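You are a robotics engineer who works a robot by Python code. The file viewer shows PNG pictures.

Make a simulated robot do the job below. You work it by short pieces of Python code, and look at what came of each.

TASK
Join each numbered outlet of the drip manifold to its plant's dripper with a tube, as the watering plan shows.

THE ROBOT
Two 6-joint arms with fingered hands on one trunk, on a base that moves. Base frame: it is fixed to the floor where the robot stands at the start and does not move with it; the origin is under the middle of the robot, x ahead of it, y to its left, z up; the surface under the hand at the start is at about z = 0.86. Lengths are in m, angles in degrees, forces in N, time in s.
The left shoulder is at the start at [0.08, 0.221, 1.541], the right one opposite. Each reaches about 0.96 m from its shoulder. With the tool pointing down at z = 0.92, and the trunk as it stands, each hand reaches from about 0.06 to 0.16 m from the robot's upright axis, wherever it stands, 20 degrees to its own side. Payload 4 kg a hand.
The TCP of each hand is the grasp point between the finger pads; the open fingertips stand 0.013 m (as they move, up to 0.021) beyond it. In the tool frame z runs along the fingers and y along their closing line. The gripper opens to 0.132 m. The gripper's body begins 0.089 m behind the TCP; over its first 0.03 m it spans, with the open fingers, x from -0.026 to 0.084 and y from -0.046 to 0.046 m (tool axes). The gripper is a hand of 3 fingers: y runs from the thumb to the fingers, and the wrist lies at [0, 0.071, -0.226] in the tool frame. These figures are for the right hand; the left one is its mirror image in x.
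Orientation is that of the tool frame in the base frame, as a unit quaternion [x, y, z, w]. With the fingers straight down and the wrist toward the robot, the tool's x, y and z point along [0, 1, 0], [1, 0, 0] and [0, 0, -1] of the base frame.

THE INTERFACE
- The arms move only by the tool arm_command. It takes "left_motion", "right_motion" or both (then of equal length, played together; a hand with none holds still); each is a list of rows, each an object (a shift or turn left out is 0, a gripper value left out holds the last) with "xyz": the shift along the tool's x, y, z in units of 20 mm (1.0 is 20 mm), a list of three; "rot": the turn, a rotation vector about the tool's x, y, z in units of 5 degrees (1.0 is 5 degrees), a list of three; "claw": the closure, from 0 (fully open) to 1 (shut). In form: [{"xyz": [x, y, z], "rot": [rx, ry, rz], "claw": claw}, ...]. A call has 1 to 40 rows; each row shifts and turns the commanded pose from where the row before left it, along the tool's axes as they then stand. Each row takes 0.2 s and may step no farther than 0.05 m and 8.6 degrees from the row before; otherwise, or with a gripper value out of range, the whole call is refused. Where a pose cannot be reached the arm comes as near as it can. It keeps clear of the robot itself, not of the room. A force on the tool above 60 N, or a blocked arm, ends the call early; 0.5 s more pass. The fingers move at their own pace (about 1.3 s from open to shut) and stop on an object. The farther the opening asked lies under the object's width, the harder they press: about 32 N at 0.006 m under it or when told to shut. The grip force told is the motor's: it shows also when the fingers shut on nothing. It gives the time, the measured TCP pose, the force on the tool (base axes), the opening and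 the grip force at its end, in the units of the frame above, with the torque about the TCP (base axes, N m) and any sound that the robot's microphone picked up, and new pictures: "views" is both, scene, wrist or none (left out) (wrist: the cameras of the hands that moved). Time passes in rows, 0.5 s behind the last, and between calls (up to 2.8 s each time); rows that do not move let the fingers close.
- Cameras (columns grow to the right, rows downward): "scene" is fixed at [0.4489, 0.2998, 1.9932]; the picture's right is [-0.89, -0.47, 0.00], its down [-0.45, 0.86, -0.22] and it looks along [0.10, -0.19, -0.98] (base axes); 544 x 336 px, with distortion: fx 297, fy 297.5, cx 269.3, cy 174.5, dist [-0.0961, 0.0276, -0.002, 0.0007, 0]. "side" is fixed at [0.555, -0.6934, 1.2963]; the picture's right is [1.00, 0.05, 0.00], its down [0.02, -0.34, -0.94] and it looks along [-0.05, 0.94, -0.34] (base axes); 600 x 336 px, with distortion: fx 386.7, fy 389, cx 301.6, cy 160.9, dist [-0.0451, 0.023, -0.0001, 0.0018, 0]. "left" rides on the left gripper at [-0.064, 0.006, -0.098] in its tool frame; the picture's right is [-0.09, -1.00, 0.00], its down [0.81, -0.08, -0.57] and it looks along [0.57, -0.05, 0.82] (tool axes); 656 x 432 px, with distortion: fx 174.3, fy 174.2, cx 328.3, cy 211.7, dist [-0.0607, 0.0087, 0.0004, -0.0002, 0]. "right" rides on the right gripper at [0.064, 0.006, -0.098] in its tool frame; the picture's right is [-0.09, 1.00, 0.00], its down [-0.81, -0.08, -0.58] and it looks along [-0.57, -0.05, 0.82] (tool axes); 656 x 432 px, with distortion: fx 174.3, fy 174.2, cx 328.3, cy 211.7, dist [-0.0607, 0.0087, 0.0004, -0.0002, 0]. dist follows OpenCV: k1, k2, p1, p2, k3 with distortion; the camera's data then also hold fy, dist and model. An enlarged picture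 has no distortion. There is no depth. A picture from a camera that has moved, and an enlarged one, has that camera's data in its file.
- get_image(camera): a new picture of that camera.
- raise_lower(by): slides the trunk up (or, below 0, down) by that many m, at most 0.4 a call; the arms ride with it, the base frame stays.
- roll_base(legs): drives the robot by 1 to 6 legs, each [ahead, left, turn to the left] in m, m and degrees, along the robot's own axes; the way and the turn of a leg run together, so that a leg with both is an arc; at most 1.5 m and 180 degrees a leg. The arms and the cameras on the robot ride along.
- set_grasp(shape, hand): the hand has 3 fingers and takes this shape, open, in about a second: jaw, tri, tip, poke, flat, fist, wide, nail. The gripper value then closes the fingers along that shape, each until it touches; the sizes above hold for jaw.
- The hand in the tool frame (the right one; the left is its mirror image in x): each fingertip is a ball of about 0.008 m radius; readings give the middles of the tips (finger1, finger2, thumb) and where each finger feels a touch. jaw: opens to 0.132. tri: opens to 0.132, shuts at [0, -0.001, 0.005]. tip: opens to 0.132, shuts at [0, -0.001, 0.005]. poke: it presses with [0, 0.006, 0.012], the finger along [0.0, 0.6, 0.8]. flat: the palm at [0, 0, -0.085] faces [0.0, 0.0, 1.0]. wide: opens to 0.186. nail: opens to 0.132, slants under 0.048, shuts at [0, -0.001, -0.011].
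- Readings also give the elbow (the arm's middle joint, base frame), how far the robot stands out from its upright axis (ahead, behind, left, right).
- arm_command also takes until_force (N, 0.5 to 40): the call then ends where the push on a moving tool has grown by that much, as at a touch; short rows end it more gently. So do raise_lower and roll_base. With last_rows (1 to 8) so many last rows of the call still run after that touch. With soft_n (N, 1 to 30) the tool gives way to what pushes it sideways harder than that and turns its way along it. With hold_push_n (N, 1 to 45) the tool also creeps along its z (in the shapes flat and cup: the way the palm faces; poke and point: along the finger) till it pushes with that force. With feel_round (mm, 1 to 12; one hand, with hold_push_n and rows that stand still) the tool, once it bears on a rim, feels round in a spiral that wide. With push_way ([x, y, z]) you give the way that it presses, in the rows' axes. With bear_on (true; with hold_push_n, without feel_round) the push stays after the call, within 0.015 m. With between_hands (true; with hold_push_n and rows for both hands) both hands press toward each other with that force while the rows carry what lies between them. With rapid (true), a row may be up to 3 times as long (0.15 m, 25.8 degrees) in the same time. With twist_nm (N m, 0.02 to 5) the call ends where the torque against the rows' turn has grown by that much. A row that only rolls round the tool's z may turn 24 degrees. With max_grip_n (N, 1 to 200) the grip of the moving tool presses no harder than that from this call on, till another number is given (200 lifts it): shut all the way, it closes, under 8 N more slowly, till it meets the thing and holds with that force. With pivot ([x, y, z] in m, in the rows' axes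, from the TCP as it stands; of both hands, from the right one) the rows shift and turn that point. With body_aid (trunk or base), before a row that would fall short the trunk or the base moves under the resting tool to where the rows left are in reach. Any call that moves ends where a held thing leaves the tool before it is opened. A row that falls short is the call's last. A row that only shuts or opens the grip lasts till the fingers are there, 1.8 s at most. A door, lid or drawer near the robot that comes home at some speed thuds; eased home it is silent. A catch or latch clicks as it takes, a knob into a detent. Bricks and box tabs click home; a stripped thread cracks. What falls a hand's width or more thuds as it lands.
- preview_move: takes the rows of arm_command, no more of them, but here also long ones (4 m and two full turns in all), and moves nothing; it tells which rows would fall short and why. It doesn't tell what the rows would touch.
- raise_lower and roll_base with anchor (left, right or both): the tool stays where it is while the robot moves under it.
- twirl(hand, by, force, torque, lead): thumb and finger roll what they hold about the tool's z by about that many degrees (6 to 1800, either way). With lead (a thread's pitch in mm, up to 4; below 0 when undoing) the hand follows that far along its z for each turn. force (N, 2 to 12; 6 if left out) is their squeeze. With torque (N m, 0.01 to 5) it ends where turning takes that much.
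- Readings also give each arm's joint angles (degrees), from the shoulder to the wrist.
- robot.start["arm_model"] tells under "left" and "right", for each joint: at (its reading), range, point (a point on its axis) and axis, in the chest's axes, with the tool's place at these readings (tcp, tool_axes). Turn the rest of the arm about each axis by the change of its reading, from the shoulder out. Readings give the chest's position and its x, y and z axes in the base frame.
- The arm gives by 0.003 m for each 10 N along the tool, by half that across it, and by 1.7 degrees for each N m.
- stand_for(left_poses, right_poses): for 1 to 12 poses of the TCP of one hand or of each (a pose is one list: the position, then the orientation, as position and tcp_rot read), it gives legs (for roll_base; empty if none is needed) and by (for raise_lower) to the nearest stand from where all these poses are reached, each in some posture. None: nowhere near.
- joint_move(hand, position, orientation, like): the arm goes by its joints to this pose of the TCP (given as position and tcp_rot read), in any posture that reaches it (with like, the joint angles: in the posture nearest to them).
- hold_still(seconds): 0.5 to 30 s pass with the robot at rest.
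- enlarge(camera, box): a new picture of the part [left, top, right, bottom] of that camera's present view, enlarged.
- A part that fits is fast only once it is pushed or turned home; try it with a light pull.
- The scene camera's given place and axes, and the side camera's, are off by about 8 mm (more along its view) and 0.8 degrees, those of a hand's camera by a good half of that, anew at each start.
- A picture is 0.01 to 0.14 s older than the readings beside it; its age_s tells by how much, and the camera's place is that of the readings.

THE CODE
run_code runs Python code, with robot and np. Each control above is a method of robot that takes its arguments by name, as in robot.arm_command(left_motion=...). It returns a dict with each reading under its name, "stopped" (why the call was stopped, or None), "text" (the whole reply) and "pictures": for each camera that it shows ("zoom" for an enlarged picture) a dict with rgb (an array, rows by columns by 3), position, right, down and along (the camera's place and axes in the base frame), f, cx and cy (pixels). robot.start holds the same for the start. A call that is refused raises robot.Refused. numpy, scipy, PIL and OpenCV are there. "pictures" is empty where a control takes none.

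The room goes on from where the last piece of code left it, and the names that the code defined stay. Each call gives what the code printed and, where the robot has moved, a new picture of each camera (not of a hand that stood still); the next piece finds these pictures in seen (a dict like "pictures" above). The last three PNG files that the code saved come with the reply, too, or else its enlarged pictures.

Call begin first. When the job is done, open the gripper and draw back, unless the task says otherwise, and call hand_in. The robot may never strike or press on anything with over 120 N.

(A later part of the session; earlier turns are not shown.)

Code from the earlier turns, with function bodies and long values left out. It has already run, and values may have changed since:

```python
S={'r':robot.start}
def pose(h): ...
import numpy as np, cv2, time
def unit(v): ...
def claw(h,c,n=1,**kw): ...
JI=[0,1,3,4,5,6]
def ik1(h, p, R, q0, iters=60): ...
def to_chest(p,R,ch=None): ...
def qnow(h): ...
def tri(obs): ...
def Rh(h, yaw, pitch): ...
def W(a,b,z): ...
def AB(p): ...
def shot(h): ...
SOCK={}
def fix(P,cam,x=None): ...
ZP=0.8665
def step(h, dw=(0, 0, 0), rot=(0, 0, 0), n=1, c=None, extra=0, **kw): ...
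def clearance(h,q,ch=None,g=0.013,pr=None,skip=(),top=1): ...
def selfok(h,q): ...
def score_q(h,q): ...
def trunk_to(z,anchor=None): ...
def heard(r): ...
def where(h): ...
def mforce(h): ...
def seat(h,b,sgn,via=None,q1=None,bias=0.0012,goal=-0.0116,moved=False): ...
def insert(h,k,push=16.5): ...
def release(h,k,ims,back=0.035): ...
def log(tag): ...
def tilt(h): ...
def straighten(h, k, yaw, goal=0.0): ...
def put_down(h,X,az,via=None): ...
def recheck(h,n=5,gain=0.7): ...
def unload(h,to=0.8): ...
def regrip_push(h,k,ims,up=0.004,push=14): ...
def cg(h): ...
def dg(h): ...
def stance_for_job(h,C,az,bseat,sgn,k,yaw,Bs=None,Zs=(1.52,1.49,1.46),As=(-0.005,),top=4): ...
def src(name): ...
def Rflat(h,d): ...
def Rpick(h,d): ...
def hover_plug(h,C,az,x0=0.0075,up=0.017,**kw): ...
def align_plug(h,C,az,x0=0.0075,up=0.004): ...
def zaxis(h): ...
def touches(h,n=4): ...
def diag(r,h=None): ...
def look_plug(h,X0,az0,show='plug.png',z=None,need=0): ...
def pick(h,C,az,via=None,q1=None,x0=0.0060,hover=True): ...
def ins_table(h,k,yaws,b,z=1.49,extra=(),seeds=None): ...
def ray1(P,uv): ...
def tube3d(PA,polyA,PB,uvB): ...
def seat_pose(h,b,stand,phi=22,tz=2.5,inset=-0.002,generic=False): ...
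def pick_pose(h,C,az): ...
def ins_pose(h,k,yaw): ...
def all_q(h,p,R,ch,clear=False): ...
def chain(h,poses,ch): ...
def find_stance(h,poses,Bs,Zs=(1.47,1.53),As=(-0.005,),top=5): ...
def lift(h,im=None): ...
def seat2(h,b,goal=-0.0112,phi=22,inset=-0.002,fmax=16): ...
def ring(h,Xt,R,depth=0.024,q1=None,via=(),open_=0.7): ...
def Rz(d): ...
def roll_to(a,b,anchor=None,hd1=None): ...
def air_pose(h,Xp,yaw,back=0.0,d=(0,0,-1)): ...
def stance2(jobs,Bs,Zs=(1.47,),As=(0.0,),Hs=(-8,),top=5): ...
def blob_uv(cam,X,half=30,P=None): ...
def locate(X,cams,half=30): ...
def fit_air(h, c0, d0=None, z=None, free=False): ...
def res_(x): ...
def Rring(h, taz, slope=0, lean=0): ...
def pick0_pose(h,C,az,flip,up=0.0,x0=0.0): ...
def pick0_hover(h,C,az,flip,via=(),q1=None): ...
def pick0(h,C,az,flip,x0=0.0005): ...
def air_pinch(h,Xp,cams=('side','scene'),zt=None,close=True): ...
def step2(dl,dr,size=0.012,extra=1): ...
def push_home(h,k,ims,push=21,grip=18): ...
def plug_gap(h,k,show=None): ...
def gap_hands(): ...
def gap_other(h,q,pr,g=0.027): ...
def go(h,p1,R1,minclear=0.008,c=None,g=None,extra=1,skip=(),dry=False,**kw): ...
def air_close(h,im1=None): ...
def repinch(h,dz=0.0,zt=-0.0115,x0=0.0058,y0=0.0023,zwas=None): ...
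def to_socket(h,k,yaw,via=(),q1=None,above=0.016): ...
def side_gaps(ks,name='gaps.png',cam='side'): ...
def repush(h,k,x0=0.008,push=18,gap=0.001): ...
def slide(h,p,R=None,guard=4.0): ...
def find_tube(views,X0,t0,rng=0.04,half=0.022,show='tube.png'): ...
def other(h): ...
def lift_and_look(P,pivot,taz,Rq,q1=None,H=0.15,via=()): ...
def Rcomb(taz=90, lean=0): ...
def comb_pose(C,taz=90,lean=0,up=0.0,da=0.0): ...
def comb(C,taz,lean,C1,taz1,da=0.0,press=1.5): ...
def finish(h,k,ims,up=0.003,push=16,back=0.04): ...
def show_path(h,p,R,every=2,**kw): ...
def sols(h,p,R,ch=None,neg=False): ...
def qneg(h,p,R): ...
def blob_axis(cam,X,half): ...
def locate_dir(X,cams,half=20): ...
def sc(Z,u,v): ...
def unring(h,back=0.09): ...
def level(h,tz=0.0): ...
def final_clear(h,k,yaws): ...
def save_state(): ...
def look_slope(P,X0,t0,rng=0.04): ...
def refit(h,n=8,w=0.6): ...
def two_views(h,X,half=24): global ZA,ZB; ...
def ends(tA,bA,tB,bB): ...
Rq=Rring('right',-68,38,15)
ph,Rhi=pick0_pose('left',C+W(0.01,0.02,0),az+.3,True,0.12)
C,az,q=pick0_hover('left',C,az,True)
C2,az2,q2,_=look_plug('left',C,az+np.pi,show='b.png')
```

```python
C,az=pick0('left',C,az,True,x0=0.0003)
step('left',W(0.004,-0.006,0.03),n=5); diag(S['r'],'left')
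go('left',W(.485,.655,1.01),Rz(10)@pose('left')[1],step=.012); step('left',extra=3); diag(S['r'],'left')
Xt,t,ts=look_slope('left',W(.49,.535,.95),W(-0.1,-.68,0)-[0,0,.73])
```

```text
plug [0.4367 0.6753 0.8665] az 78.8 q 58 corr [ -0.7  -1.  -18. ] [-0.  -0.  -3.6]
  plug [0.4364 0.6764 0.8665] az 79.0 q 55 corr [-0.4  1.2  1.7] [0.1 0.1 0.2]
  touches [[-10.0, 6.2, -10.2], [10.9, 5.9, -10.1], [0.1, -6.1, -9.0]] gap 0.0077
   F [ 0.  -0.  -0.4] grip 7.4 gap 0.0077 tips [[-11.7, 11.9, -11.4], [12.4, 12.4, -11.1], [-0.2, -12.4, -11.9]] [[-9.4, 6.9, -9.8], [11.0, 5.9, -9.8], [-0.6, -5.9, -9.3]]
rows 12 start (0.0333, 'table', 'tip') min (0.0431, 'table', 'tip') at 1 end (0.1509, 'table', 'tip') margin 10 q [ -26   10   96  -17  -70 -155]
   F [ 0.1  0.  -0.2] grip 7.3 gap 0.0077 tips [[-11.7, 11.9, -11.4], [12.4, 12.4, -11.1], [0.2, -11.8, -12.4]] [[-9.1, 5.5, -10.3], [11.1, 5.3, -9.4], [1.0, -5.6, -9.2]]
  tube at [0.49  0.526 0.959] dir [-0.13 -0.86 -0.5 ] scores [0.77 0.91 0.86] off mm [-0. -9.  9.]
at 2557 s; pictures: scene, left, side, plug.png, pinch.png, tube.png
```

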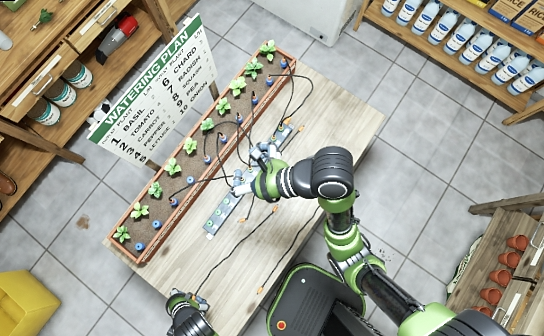

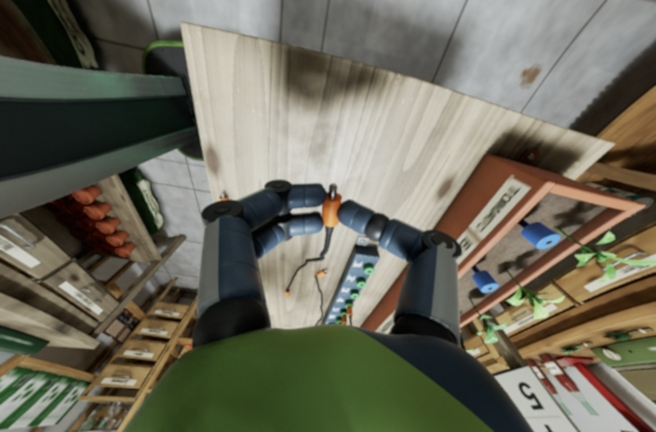

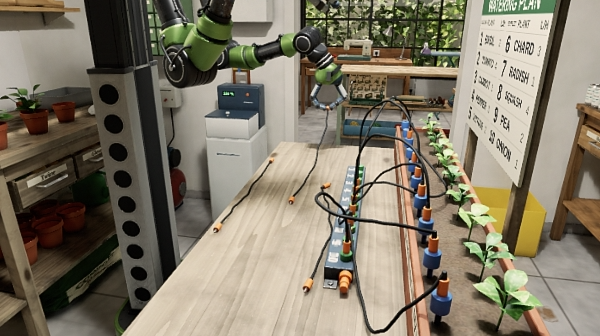

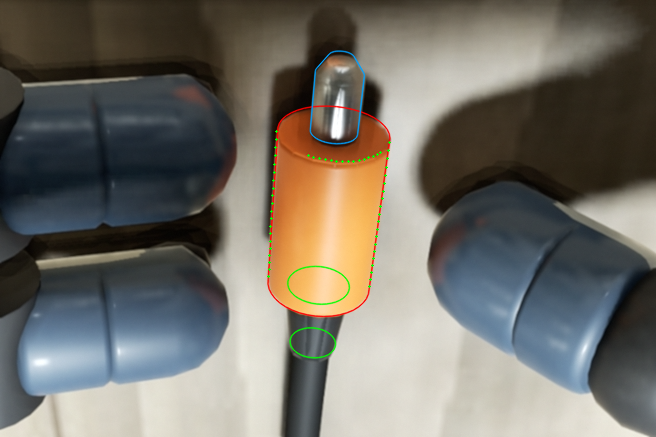

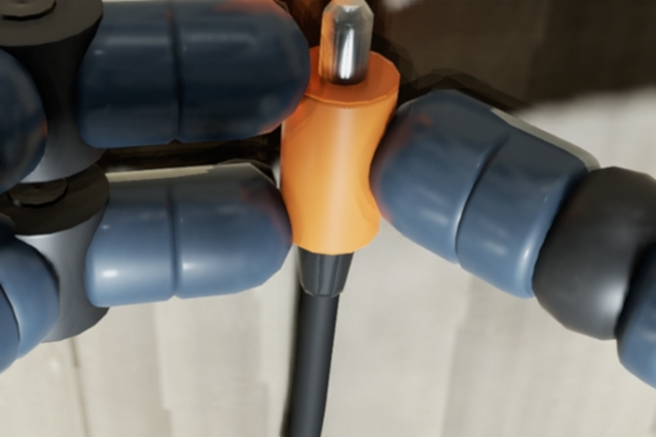

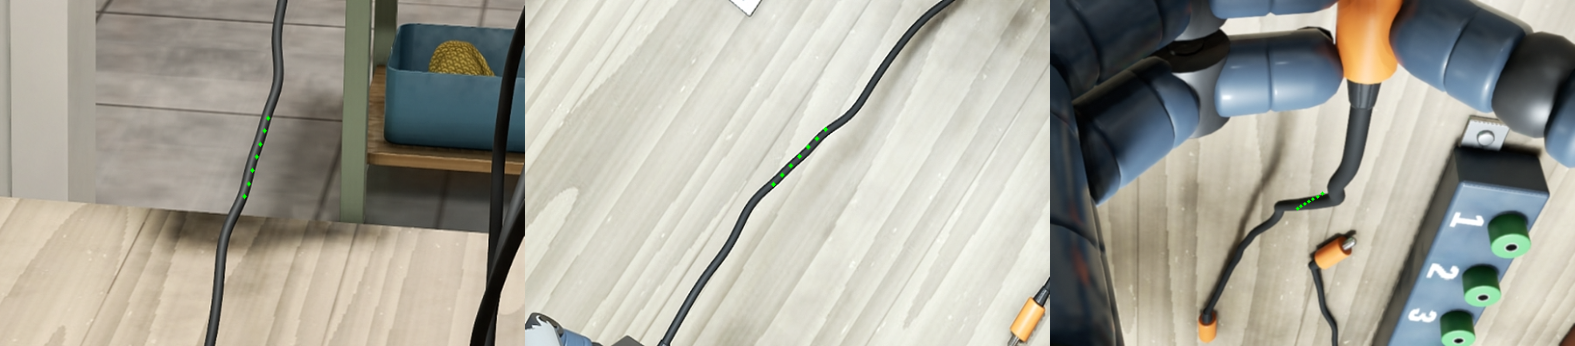

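```python
Rq=Rring('right',-71,36,15); claw('right',0.7,n=2,max_grip_n=5)
p=Xt-Rq[:,2]*0.05; print(sols('right',p,Rq),sols('right',Xt+Rq[:,2]*0.03,Rq))
go('right',p,Rq,q1=qneg('right',p,Rq),via=[W(.50,.36,1.24),W(.48,.45,1.10)])
go('right',Xt+Rq[:,2]*0.030,Rq,minclear=0.003,step=0.012)
claw('right',1.0,n=5,max_grip_n=5); diag(S['r'],'right')
go('right',W(.495,.50,1.02),Rring('right',-66,20,22),step=.012)
diag(S['r'],'left')
```

```text
[(7, [8, -5, 100, 48, -52, 165]), (16, [8, -5, 100, -132, 52, -15])] [(11, [0, -2, 88, 51, -39, 161]), (19, [0, -2, 88, -129, 39, -19])]
rows 20 start (0.265, 'table', 'elbow') min (0.1178, 'table', 'dj') at 20 end (0.1178, 'table', 'dj') margin 7 q [  8  -5 101  48 -52 165]
rows 8 start (0.1192, 'table', 'dj') min (0.0553, 'table', 'dj') at 8 end (0.0553, 'table', 'dj') margin 8 q [  0  -3  88  51 -39 161]
   F [ 0.1 -0.   0.1] grip 4.7 gap 0.0 tips [[11.8, 5.2, -12.1], [-11.9, 4.0, -12.1], [-0.6, -5.0, -12.4]] [None, [-12.6, 5.1, -15.5], [0.4, -1.4, -17.2]]
rows 9 start (0.0573, 'table', 'dj') min (0.0673, 'table', 'dj') at 1 end (0.1436, 'table', 'dj') margin 9 q [  1  -8 109  36 -46 163]
   F [-0.1 -0.   0. ] grip 6.6 gap 0.0077 tips [[-11.7, 11.9, -11.4], [12.4, 12.4, -11.1], [0.2, -11.8, -12.4]] [[-9.2, 6.1, -10.2], [10.7, 6.0, -9.7], [0.1, -5.8, -9.1]]
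at 2575 s; pictures: scene, right, side
```

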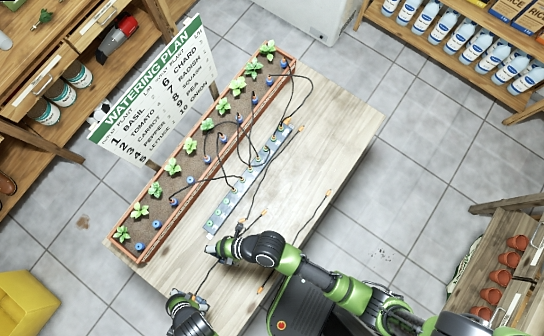

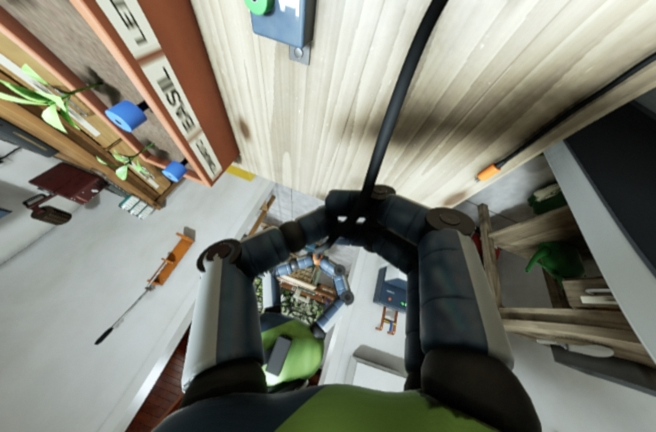

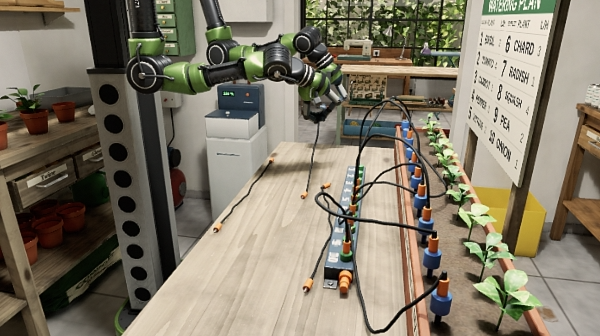

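```python
claw('left',0.7,n=4)
step('left',[0,0,0.03],n=3); step('left',W(-0.005,0.07,0.04),[0,0,10],n=4)
go('right',W(.51,.47,1.14),Rring('right',-58,5,32),step=.012)
go('right',W(.54,.47,1.27),Rring('right',-48,0,38),step=.012)
p,R=W(.52,.86,1.17),Rh('left',5,50)
go('left',p,R,q1=qneg('left',p,R),astep=7.5,N=90)
rel=W(.027,-.096,-.218); Xp=W(.737,.356,1.05)
for yaw in (-24,-30):
  for rt,ln in ((-38,38),):
    print('yaw',yaw,'ring',rt,ln); Rr=Rring('right',rt,0,ln)
    o=stance2([('left',[air_pose('left',Xp,yaw,back=.08),ins_pose('left','d4',yaw)]),('right',[(Xp-rel,Rr),(SOCK['d4']+[0,0,.02]-rel,Rr)])],Bs=[.3,.35,.4,.45,.5],Zs=[1.44,1.46,1.5],Hs=(0,),top=3)
```

```text
rows 12 start (0.1444, 'table', 'dj') min (0.1539, 'table', 'dj') at 1 end (0.2433, 'o1', 'dj') margin 10 q [  4  -7 126  36 -55 153]
rows 12 start (0.2434, 'o1', 'dj') min (0.2514, 'pd3', 'tip') at 1 end (0.2644, 'table', 'elbow') margin 16 q [  8   7 131  44 -71 152]
rows 45 start (0.2216, 'table', 'tip') min (0.2151, 'table', 'mj') at 24 end (0.2885, 'table', 'fore') margin 20 q [  9   7 119  43 -89  85]
yaw -24 ring -38 38
  v 19 s 20 | a 0.000 b 0.35 z 1.44 hd 0 [[[-18, 8, 85, 87, -46, 4], [-18, 24, 57, 93, -45, -11]], [[-10, 38, 102, -144, 68, -23], [-10, 34, 100, -143, 64, -26]]]
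  v 19 s 21 | a 0.000 b 0.35 z 1.46 hd 0 [[[-18, 9, 81, 90, -46, 0], [-18, 25, 51, 97, -46, -17]], [[-10, 36, 101, -143, 66, -25], [-10, 32, 99, -142, 62, -28]]]
  v 19 s 25 | a 0.000 b 0.40 z 1.44 hd 0 [[[-24, 10, 82, 87, -40, 4], [-24, 26, 53, 96, -40, -14]], [[-5, 36, 105, -139, 72, -25], [-5, 33, 103, -138, 68, -29]]]
yaw -30 ring -38 38
  v 19 s 20 | a 0.000 b 0.35 z 1.44 hd 0 [[[-14, 10, 82, 88, -56, 3], [-16, 26, 53, 92, -54, -13]], [[-10, 38, 102, -144, 68, -23], [-10, 34, 100, -143, 64, -26]]]
  v 19 s 21 | a 0.000 b 0.35 z 1.46 hd 0 [[[-14, 11, 78, 91, -56, -1], [-16, 28, 47, 96, -54, -18]], [[-10, 36, 101, -143, 66, -25], [-10, 32, 99, -142, 62, -28]]]
  v 19 s 24 | a 0.000 b 0.40 z 1.44 hd 0 [[[-20, 12, 80, 88, -50, 3], [-21, 28, 49, 95, -48, -15]], [[-5, 36, 105, -139, 72, -25], [-5, 33, 103, -138, 68, -29]]]
at 2598 s; pictures: scene, right, left, side
```

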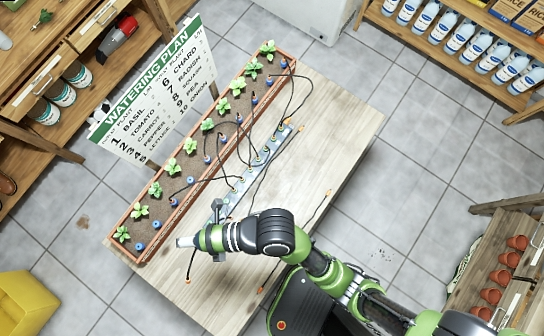

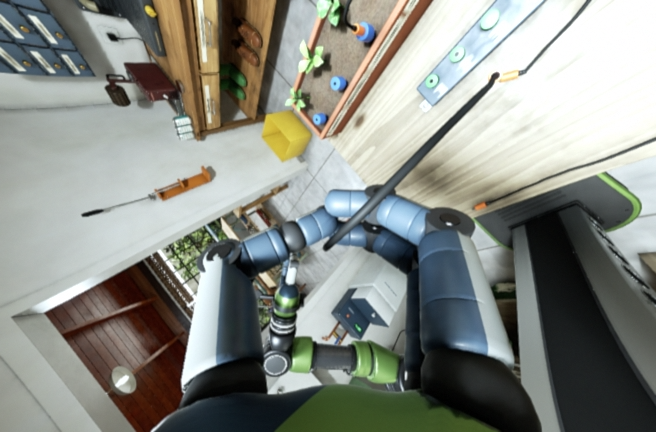

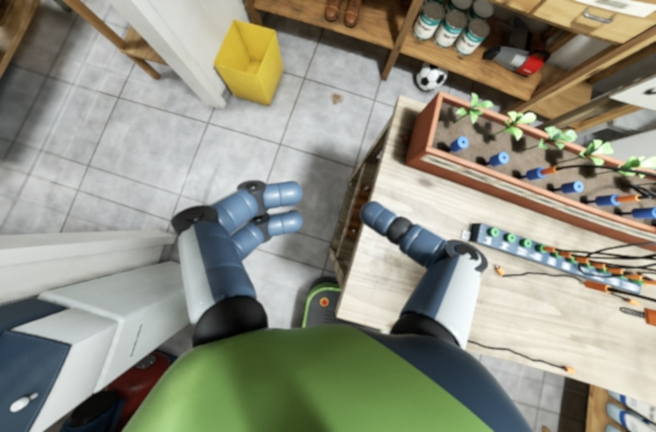

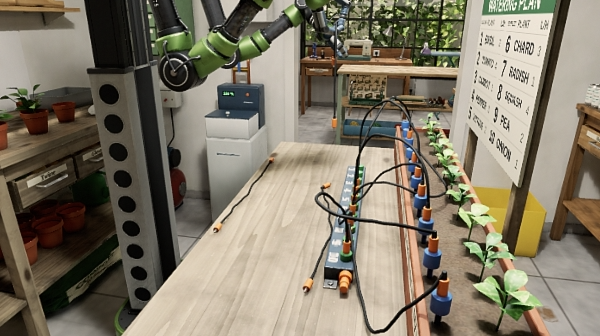

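```python
Ps=fix(shot('side'),'side'); Pr=fix(shot('right'),'right')
XL=np.array(tri([(Ps,(334,123)),(Pr,(495,77))])); rel=XL-pose('right')[0]; print('rel',np.round(AB(rel),3))
go('right',W(.57,.46,1.385),Rring('right',-40,0,38),step=.012)
go('right',W(.72,.445,1.385),Rring('right',-38,0,38),step=.012)
roll_to(0,.40,anchor='right',hd1=0); trunk_to(1.46,anchor='right'); step('right',extra=5)
X=locate(pose('right')[0]+rel+W(.012,0,0),['side','right'],half=18)
```

```text
rel [-0.003 -0.093 -0.229]
rows 10 start (0.2629, 'table', 'elbow') min (0.2584, 'table', 'elbow') at 3 end (0.2842, 'table', 'elbow') margin 12 q [ 13  28 127  53 -87 160]
rows 15 start (0.285, 'table', 'elbow') min (0.154, 'sign', 'cam') at 15 end (0.154, 'sign', 'cam') margin 14 q [ 13  43  94  57 -78 144]
base [-0.003  0.405] -0.4 None
  located [0.7295 0.3491 1.1569] miss mm [2.7 2.7]
at 2612 s; pictures: scene, right, left, side, loc.png
```

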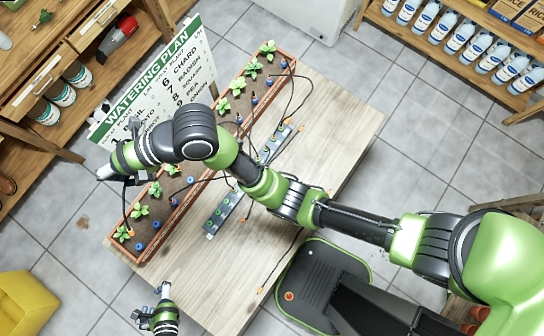

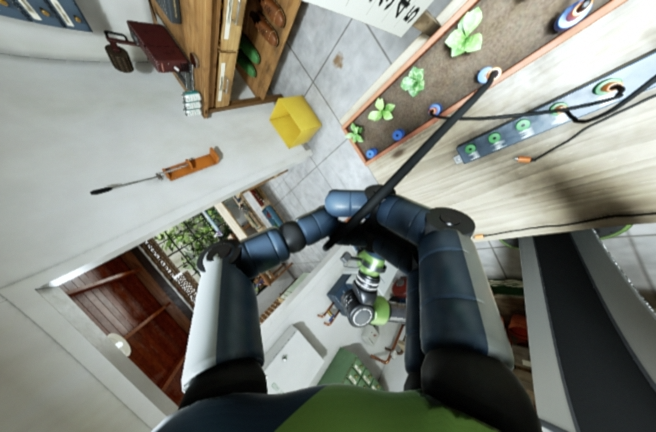

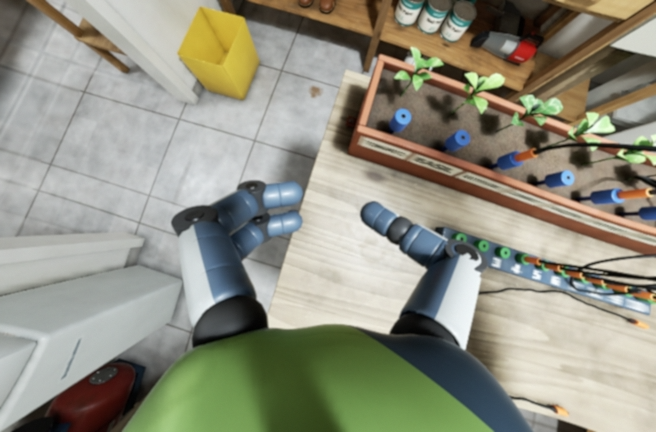

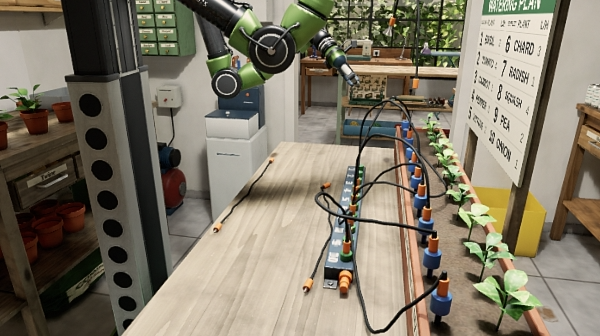

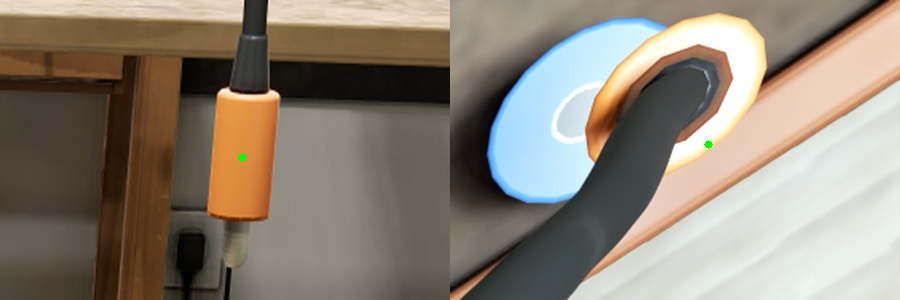

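```python
step('right',W(0.005,0.004,-0.118),n=14,extra=8)
X=locate(X+W(0.006,0.005,-0.118),['side','right'],half=14)
p,R=air_pose('left',X,-27,back=.075); print(sols('left',p,R),np.round(qnow('left')))
show_path('left',p,R,q1=qneg('left',p,R),via=[W(.55,.52,1.05),W(.60,.42,1.043)],every=2)
```

```text
located [0.7329 0.3531 1.0331] miss mm [0.4 0.4]
[(32, [-23, 11, 75, 94, -44, -6])] [  9.   7.   0. 118.  42. -89.  85.]
[0.579 0.705 1.088] cam [0.565 0.708 1.21 ] [  9   7 118  42 -89  85] (0.1775, 'd1', 'tip') (0.261, 'dj', 'mj')
[0.573 0.668 1.08 ] cam [0.548 0.674 1.2  ] [  8   3 119  48 -86  75] (0.179, 'd1', 'tip') (0.25, 'dj', 'mj')
[0.567 0.63  1.073] cam [0.531 0.642 1.189] [  6  -1 119  54 -83  66] (0.1787, 'planter', 'dj') (0.244, 'dj', 'cam')
[0.561 0.592 1.065] cam [0.515 0.612 1.177] [  4  -4 118  60 -79  56] (0.174, 'planter', 'dj') (0.235, 'dj', 'cam')
[0.555 0.554 1.057] cam [0.499 0.581 1.163] [  1  -7 115  65 -74  46] (0.1697, 'planter', 'dj') (0.215, 'fore', 'mj')
[0.555 0.511 1.049] cam [0.489 0.546 1.147] [ -4  -9 111  71 -68  35] (0.1575, 'manifold', 'tip') (0.184, 'fore', 'mj')
[0.572 0.476 1.047] cam [0.499 0.516 1.137] [ -9  -6 105  76 -63  26] (0.1373, 'o1', 'tip') (0.167, 'fore', 'mj')
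[0.589 0.441 1.044] cam [0.51  0.484 1.127] [-14  -4  99  81 -57  18] (0.1214, 'o1', 'tip') (0.154, 'fore', 'mj')
[0.613 0.411 1.042] cam [0.527 0.455 1.119] [-18   0  92  86 -52   9] (0.1016, 'planter', 'dj') (0.146, 'fore', 'palm')
[0.645 0.39  1.04 ] cam [0.554 0.432 1.112] [-21   6  83  90 -47   1] (0.0738, 'pd3', 'dj') (0.145, 'fore', 'cam')
[0.672 0.372 1.039] cam [0.578 0.411 1.107] [-23  10  76  94 -44  -5] (0.0527, 'pd3', 'dj') (0.145, 'fore', 'cam')
at 2617 s; pictures: scene, right, side, loc.png
```

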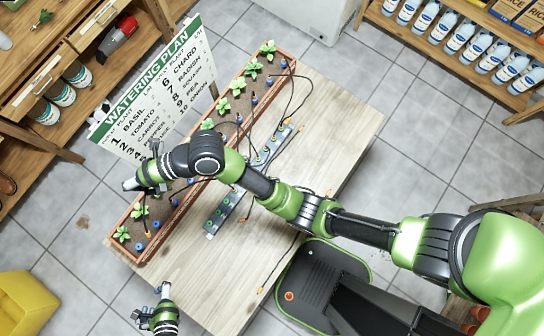

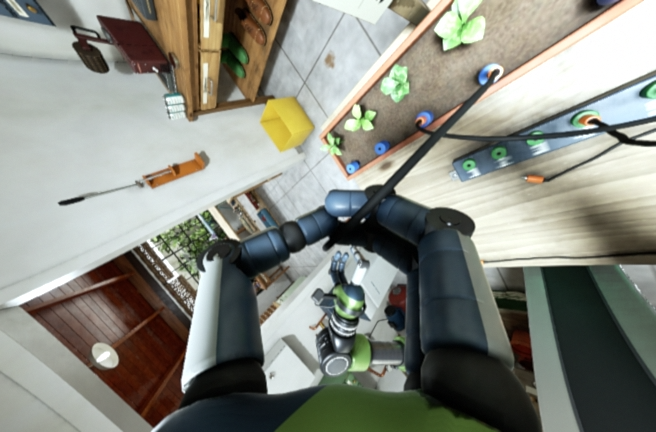

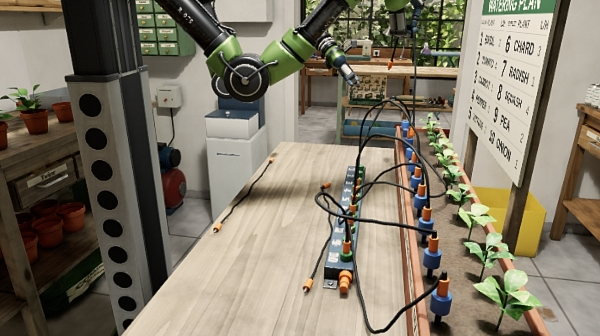

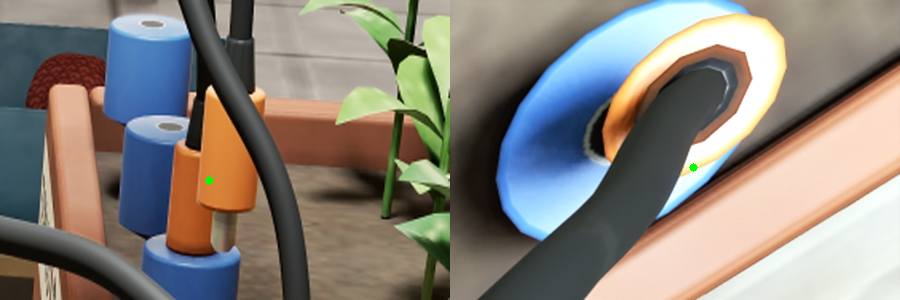

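```python
X=W(.736,.355,1.039); p,R=air_pose('left',X,-27,back=.06)
go('left',p,R,q1=qneg('left',p,R),via=[W(.55,.52,1.05),W(.60,.42,1.045)]); step('left',extra=3)
two_views('left',X)
```

```text
rows 20 start (0.1775, 'd1', 'tip') min (0.0395, 'pd3', 'dj') at 20 end (0.0395, 'pd3', 'dj') margin 27 q [-23  13  73  94 -44  -5]
at 2622 s; pictures: scene, left, side, loc.png
```

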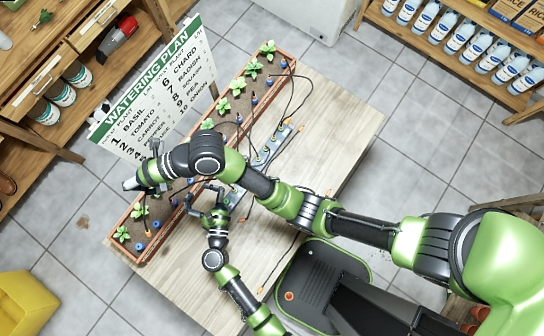

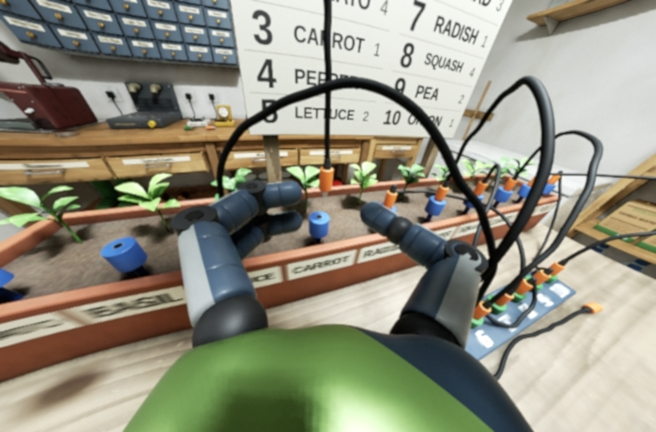

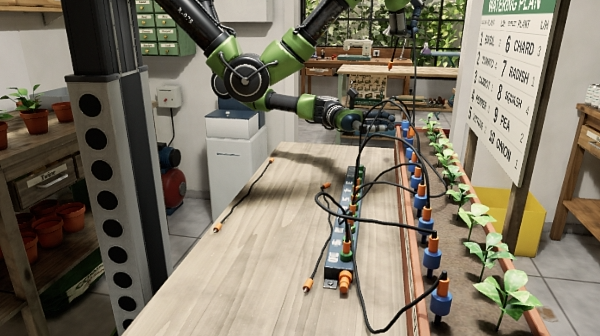

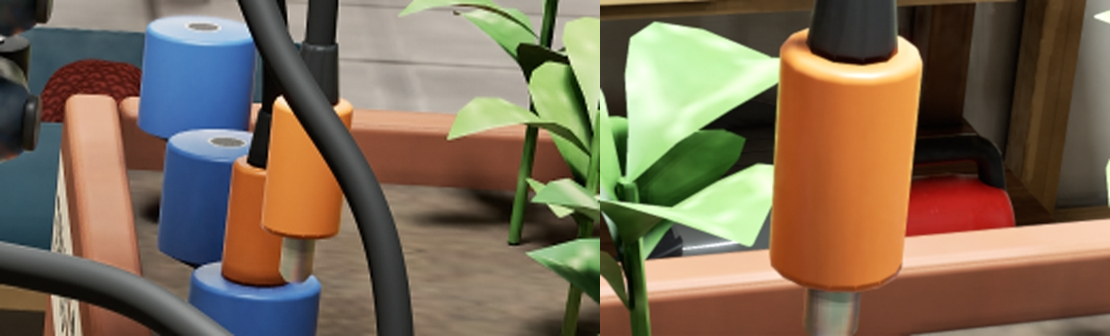

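```python
X,dd=ends((313,104),(301,228),(851,55),(836,264))
p,R=air_pose('left',X,-27); print(clearance('left',qnow('left'),None,0.027,(p,R),top=3))
go('left',*air_pose('left',X,-26,back=.045),step=.008,astep=3)
step('left',extra=2)
c,d=air_pinch('left',X,cams=None); refit('left')
```

```text
plug [0.7374 0.3552 1.0391] [ 0.01 -0.01 -1.  ] len 21.6 tilt 1
[(0.0208, 'pd3', 'mj'), (0.022, 'plants', 'dj'), (0.0338, 'd4', 'tip')]
rows 3 start (0.0393, 'pd3', 'dj') min (0.0314, 'pd3', 'dj') at 3 end (0.0314, 'pd3', 'dj') margin 68 q [-23  16  70  95 -42  -6]
  air: c [ 5.6  2.5 33.4] tilt y,z [0.3 1.5] [29, 34, 21] rms 0.43
  air: c [ 5.6  2.5 33.4] tilt y,z [0.3 1.5] [29, 34, 21] rms 0.42
  air: c [  4.1   2.1 -11.5] tilt y,z [0.1 2.6] [29, 34, 21] rms 0.60
  air: c [  5.3   2.  -10.1] tilt y,z [0.4 1.2] [27, 38, 21] rms 0.47
  size says dz [0.  1.4]
  air: c [  6.3   1.6 -11.5] tilt y,z [0.1 2. ] [29, 33, 21] rms 0.57
  light [[-11.3, 5.0, -10.2], [11.0, 7.3, -10.0], [0.0, -5.1, -9.8]]
  touches [[-11.0, 5.0, -10.0], [10.8, 6.9, -10.1], [0.0, -5.0, -10.1]] axis z -8.8 gap 0.0057
  air: c [ 8.3  0.7 -8.8] tilt y,z [-3.5  2. ] [29, 14, 21] rms 0.50
  air: c [ 8.6  0.6 -8.5] tilt y,z [-3.4  1.7] [28, 14, 21] rms 0.48
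  air: c [ 7.4  0.7 -9.8] tilt y,z [-3.4  3.1] [29, 15, 21] rms 0.58
  refit z -10.0 [-10.4, -9.8, -10.0] gap 0.0057
at 2637 s; pictures: scene, left, side, air.png
```

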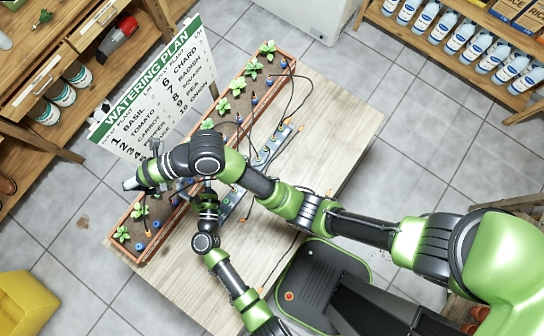

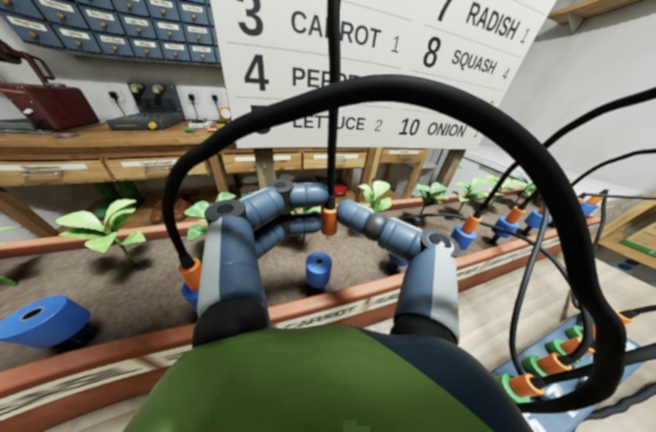

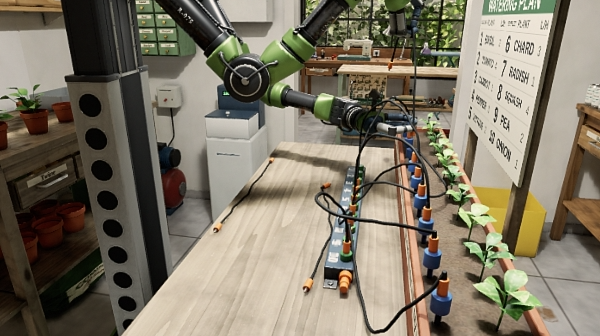

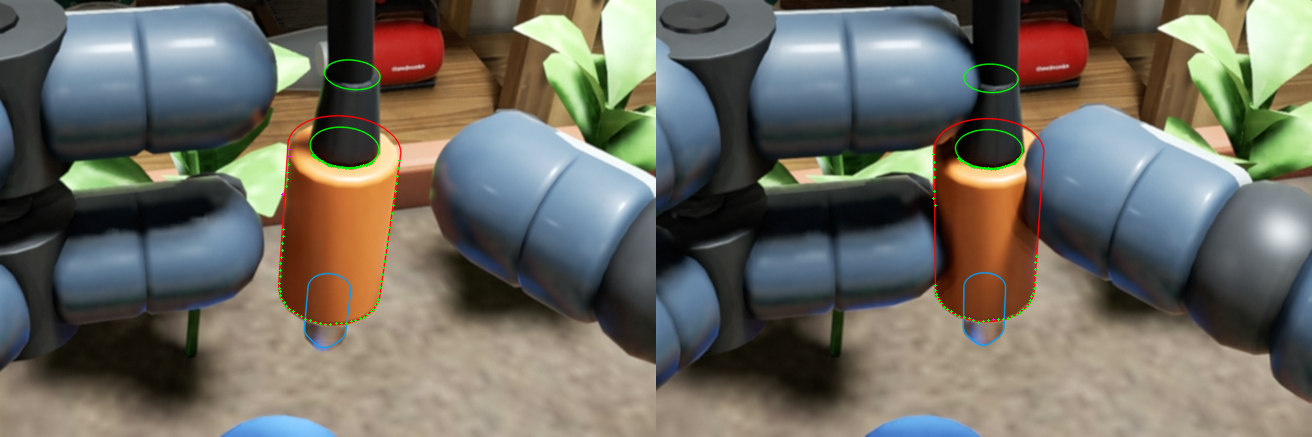

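```python
c,d=repinch('left',dz=0.0016,zt=-0.0116,y0=0.0024); refit('left')
```

```text
air: c [  7.6   1.1 -10. ] tilt y,z [-3.4  1.9] [28, 36, 21] rms 0.46
  air: c [  7.6   1.1 -10. ] tilt y,z [-3.5  2. ] [29, 36, 21] rms 0.46
  air: c [  6.6   2.6 -11.6] tilt y,z [-3.3  1.7] [29, 36, 21] rms 0.47
  air: c [  6.3   2.6 -12. ] tilt y,z [-3.3  2.1] [29, 37, 21] rms 0.48
  light [[-10.8, 5.4, -11.0], [11.2, 5.8, -10.3], [1.0, -5.8, -10.8]]
  touches [[-11.0, 5.0, -12.3], [11.3, 6.9, -11.2], [1.1, -5.2, -12.1]] axis z -12.4 gap 0.0067
  air: c [  5.    0.6 -12.4] tilt y,z [-4.3  1.8] [25, 7, 21] rms 0.61
  air: c [  5.2   0.6 -12.3] tilt y,z [-4.2  1.7] [26, 9, 21] rms 0.67
  air: c [  5.6   0.6 -11.7] tilt y,z [-4.4  1.3] [28, 9, 21] rms 0.59
  refit z -11.9 [-12.0, -11.0, -11.8] gap 0.007
at 2650 s; pictures: scene, side, air.png
```

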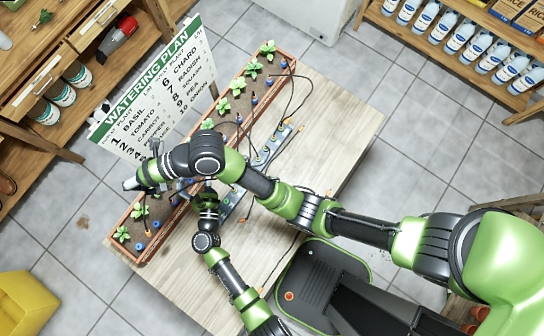

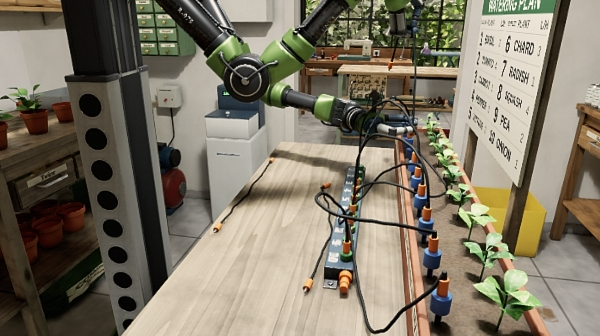

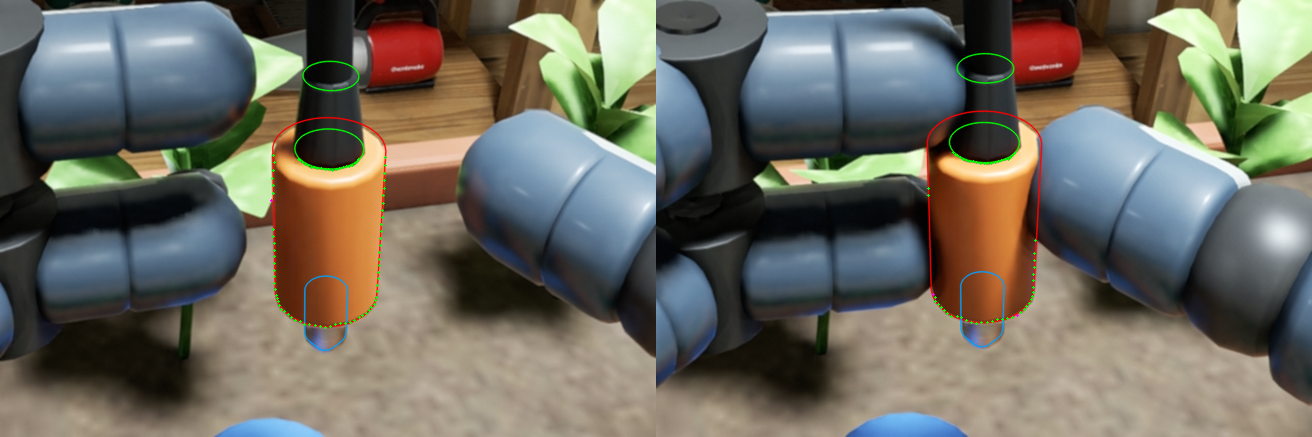

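```python
step('right',W(0,0,-0.04),n=6)
to_socket('left','d4',-26)
ims=insert('left','d4')
```

```text
rows 2 start (0.0272, 'plants', 'dj') min (0.0198, 'pd3', 'mj') at 2 end (0.0198, 'pd3', 'mj') margin 54 q [-23  25  56  94 -43 -12]
  air: c [  5.8   0.5 -11.7] tilt y,z [-4.5  0.7] [24, 11, 21] rms 0.57
  hole-tip (a,b,z) mm [  0.85  -0.39 -17.57] hole-known [1.05 0.44] rad 3.96 rms 0.02 ok lean [-0.8 -0.1]
  hole-tip (a,b,z) mm [18.46 -5.6  -6.94] hole-known [18.04 -5.46] rad 7.32 rms 0.17 BAD lean [-0.3  0.1]
  hole-tip (a,b,z) mm [12.02 -3.63 -3.6 ] hole-known [11.83 -2.26] rad 5.49 rms 0.28 BAD lean [-0.4  0.2]
  first touch: depth 3.5 mm [-0.3, 1.2, 1.3] [-0.04, 0.05, -0.02] []
at 2660 s; pictures: scene, right, left, side, ins.png
```

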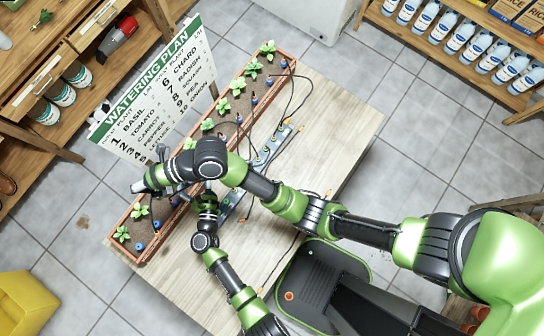

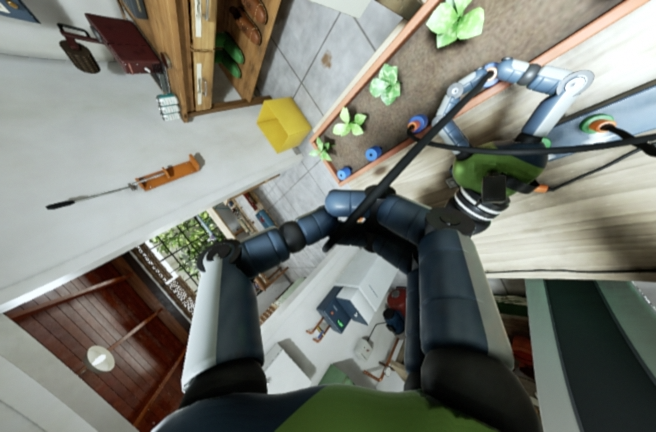

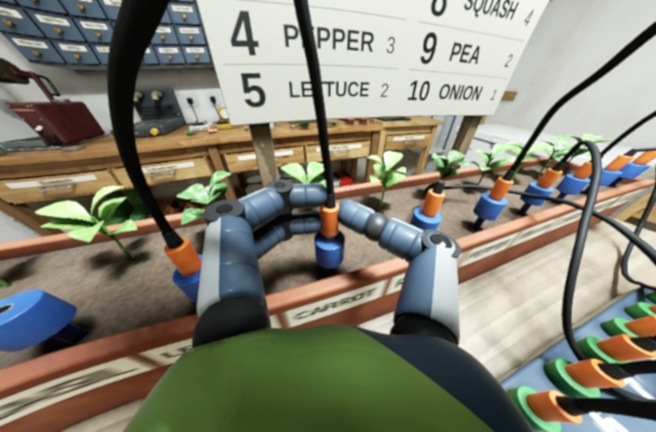

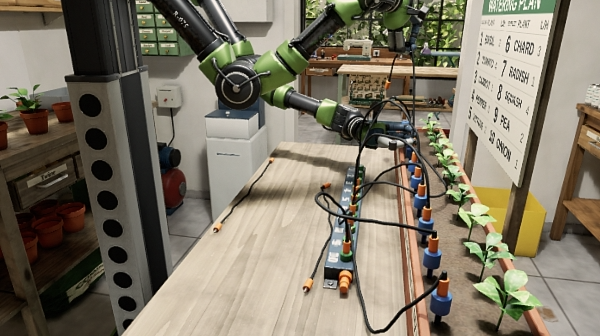

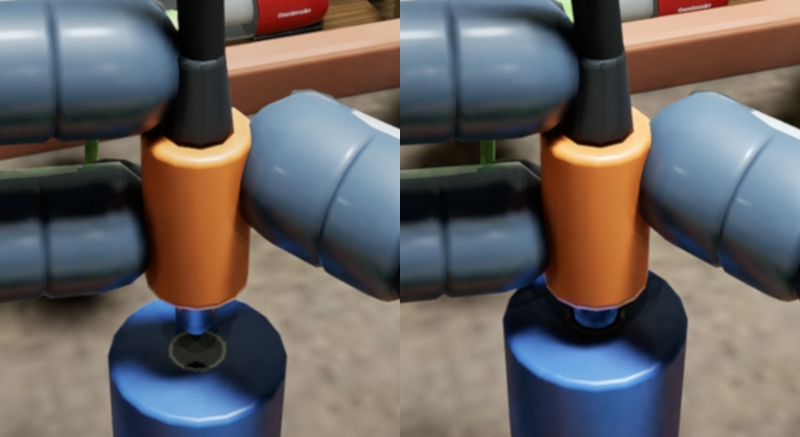

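```python
ok=push_home('left','d4',ims); print(ok)
if ok: finish('left','d4',ims)
```

```text
pushed: depth 10.3 mm [-2.8, 0.5, 5.8] [0.08, 0.07, 0.02] ['heard: snap'] stopped in row 21 (left hand): the force on the tool changed by as muc
True
  pull [-0.2  -0.11 -3.3 ] []
  plug in tool [  8.9   0.3 -13.3]
  regrip [[-11.8, 4.4, -11.3], [10.9, 5.9, -11.2], [0.2, -5.5, -12.0]]
  second push [] stopped in row 14 (left hand): the force on the tool changed
  left at [-1.39  0.95  2.69]
  back None [0.4, 0.4, 0.0] []
at 2685 s; pictures: scene, left, side, ins.png
```

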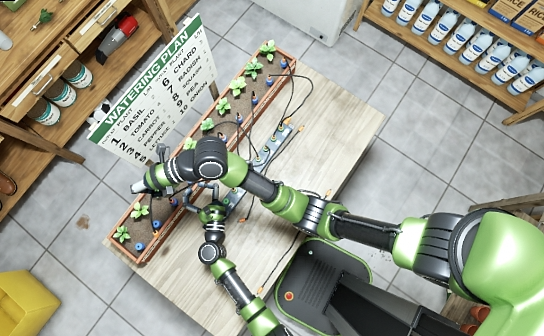

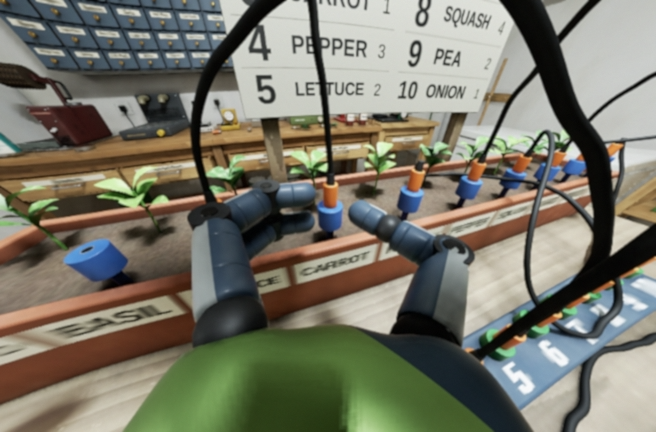

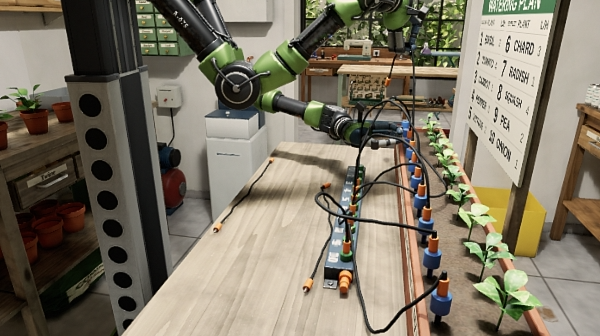

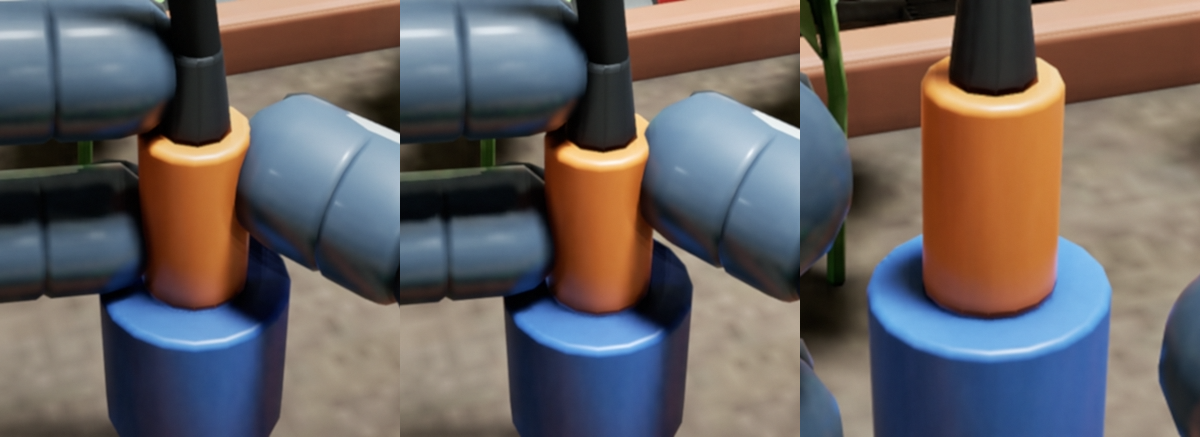

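```python
save_state()
R=pose('left')[1]; r=step('left',-R[:,2]*0.13+W(0,0.01,0.012),n=16,until_force=2); print(r['stopped'])
go('left',W(.53,.47,1.03),Rh('left',-22,8))
trunk_to(1.48,anchor='right')
claw('right',1.0,n=2,max_grip_n=1.5)
ok=slide('right',W(.675,.375,1.18),Rring('right',-45,0,36),guard=2); step('right',extra=6)
```

```text
None
rows 4 start (0.1015, 'o1', 'tip') min (0.1071, 'o1', 'tip') at 1 end (0.1318, 'manifold', 'tip') margin 40 q [-15 -15 107  80 -47  13]
  slide None [0.2 0.  0.3] [0.674 0.374 1.181] []
at 2701 s; pictures: scene, right, left, side
```

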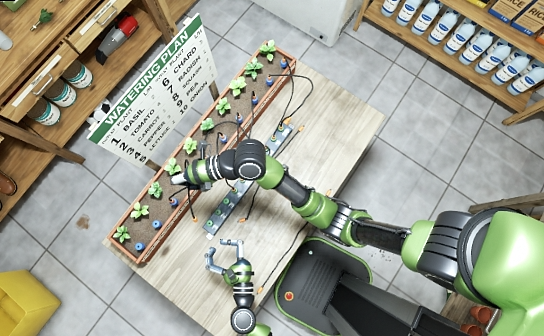

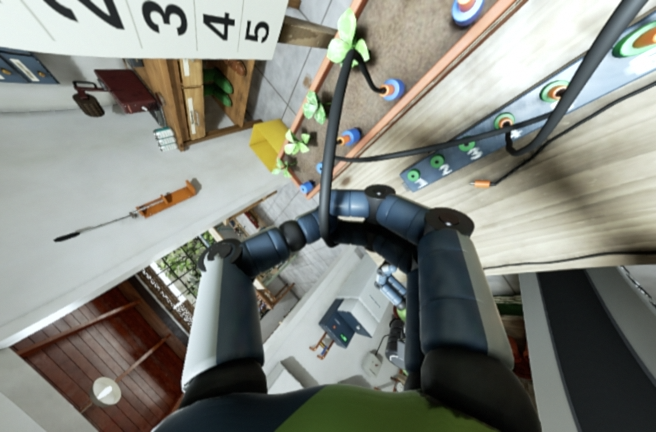

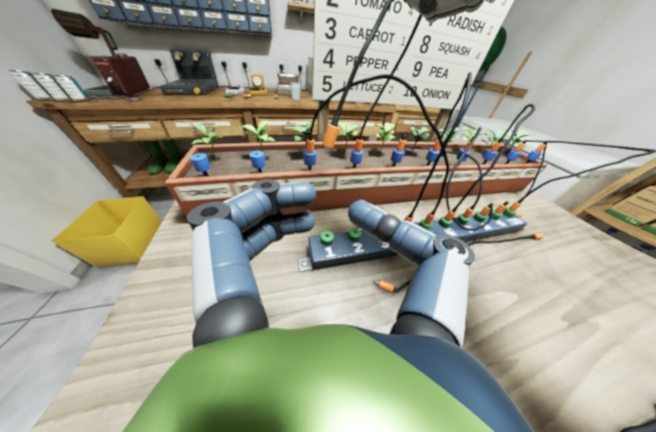

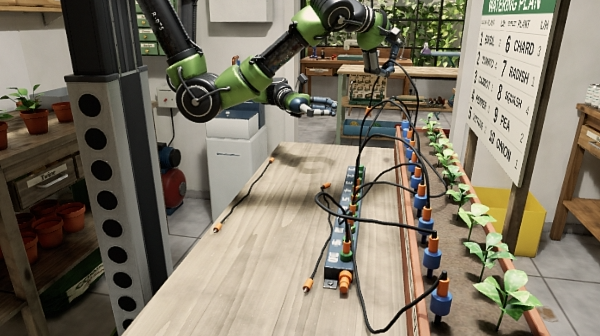

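```python
Ps=fix(shot('side'),'side'); Pl=fix(shot('left'),'left')
X=np.array(tri([(Ps,(367,113)),(Pl,(331,135))])); print(np.round(AB(X),3))
dd=unit(W(-.2,.3,-1)); claw('left',0.7,n=2)
p,R=air_pose('left',X,-20,back=.055,d=dd); print(sols('left',p,R),np.round(AB(p),3))
go('left',p,R,step=.015); step('left',extra=3)
two_views('left',X)
```

```text
[0.622 0.447 1.06 ]
[(15, [-20, -6, 110, 50, -51, 36]), (15, [-20, -6, 110, -130, 51, -144])] [0.581 0.451 1.076]
rows 5 start (0.1508, 'manifold', 'tip') min (0.1544, 'manifold', 'tip') at 1 end (0.1615, 'pd3', 'tip') margin 37 q [-20  -6 110  50 -51  36]
at 2705 s; pictures: scene, left, side, loc.png
```

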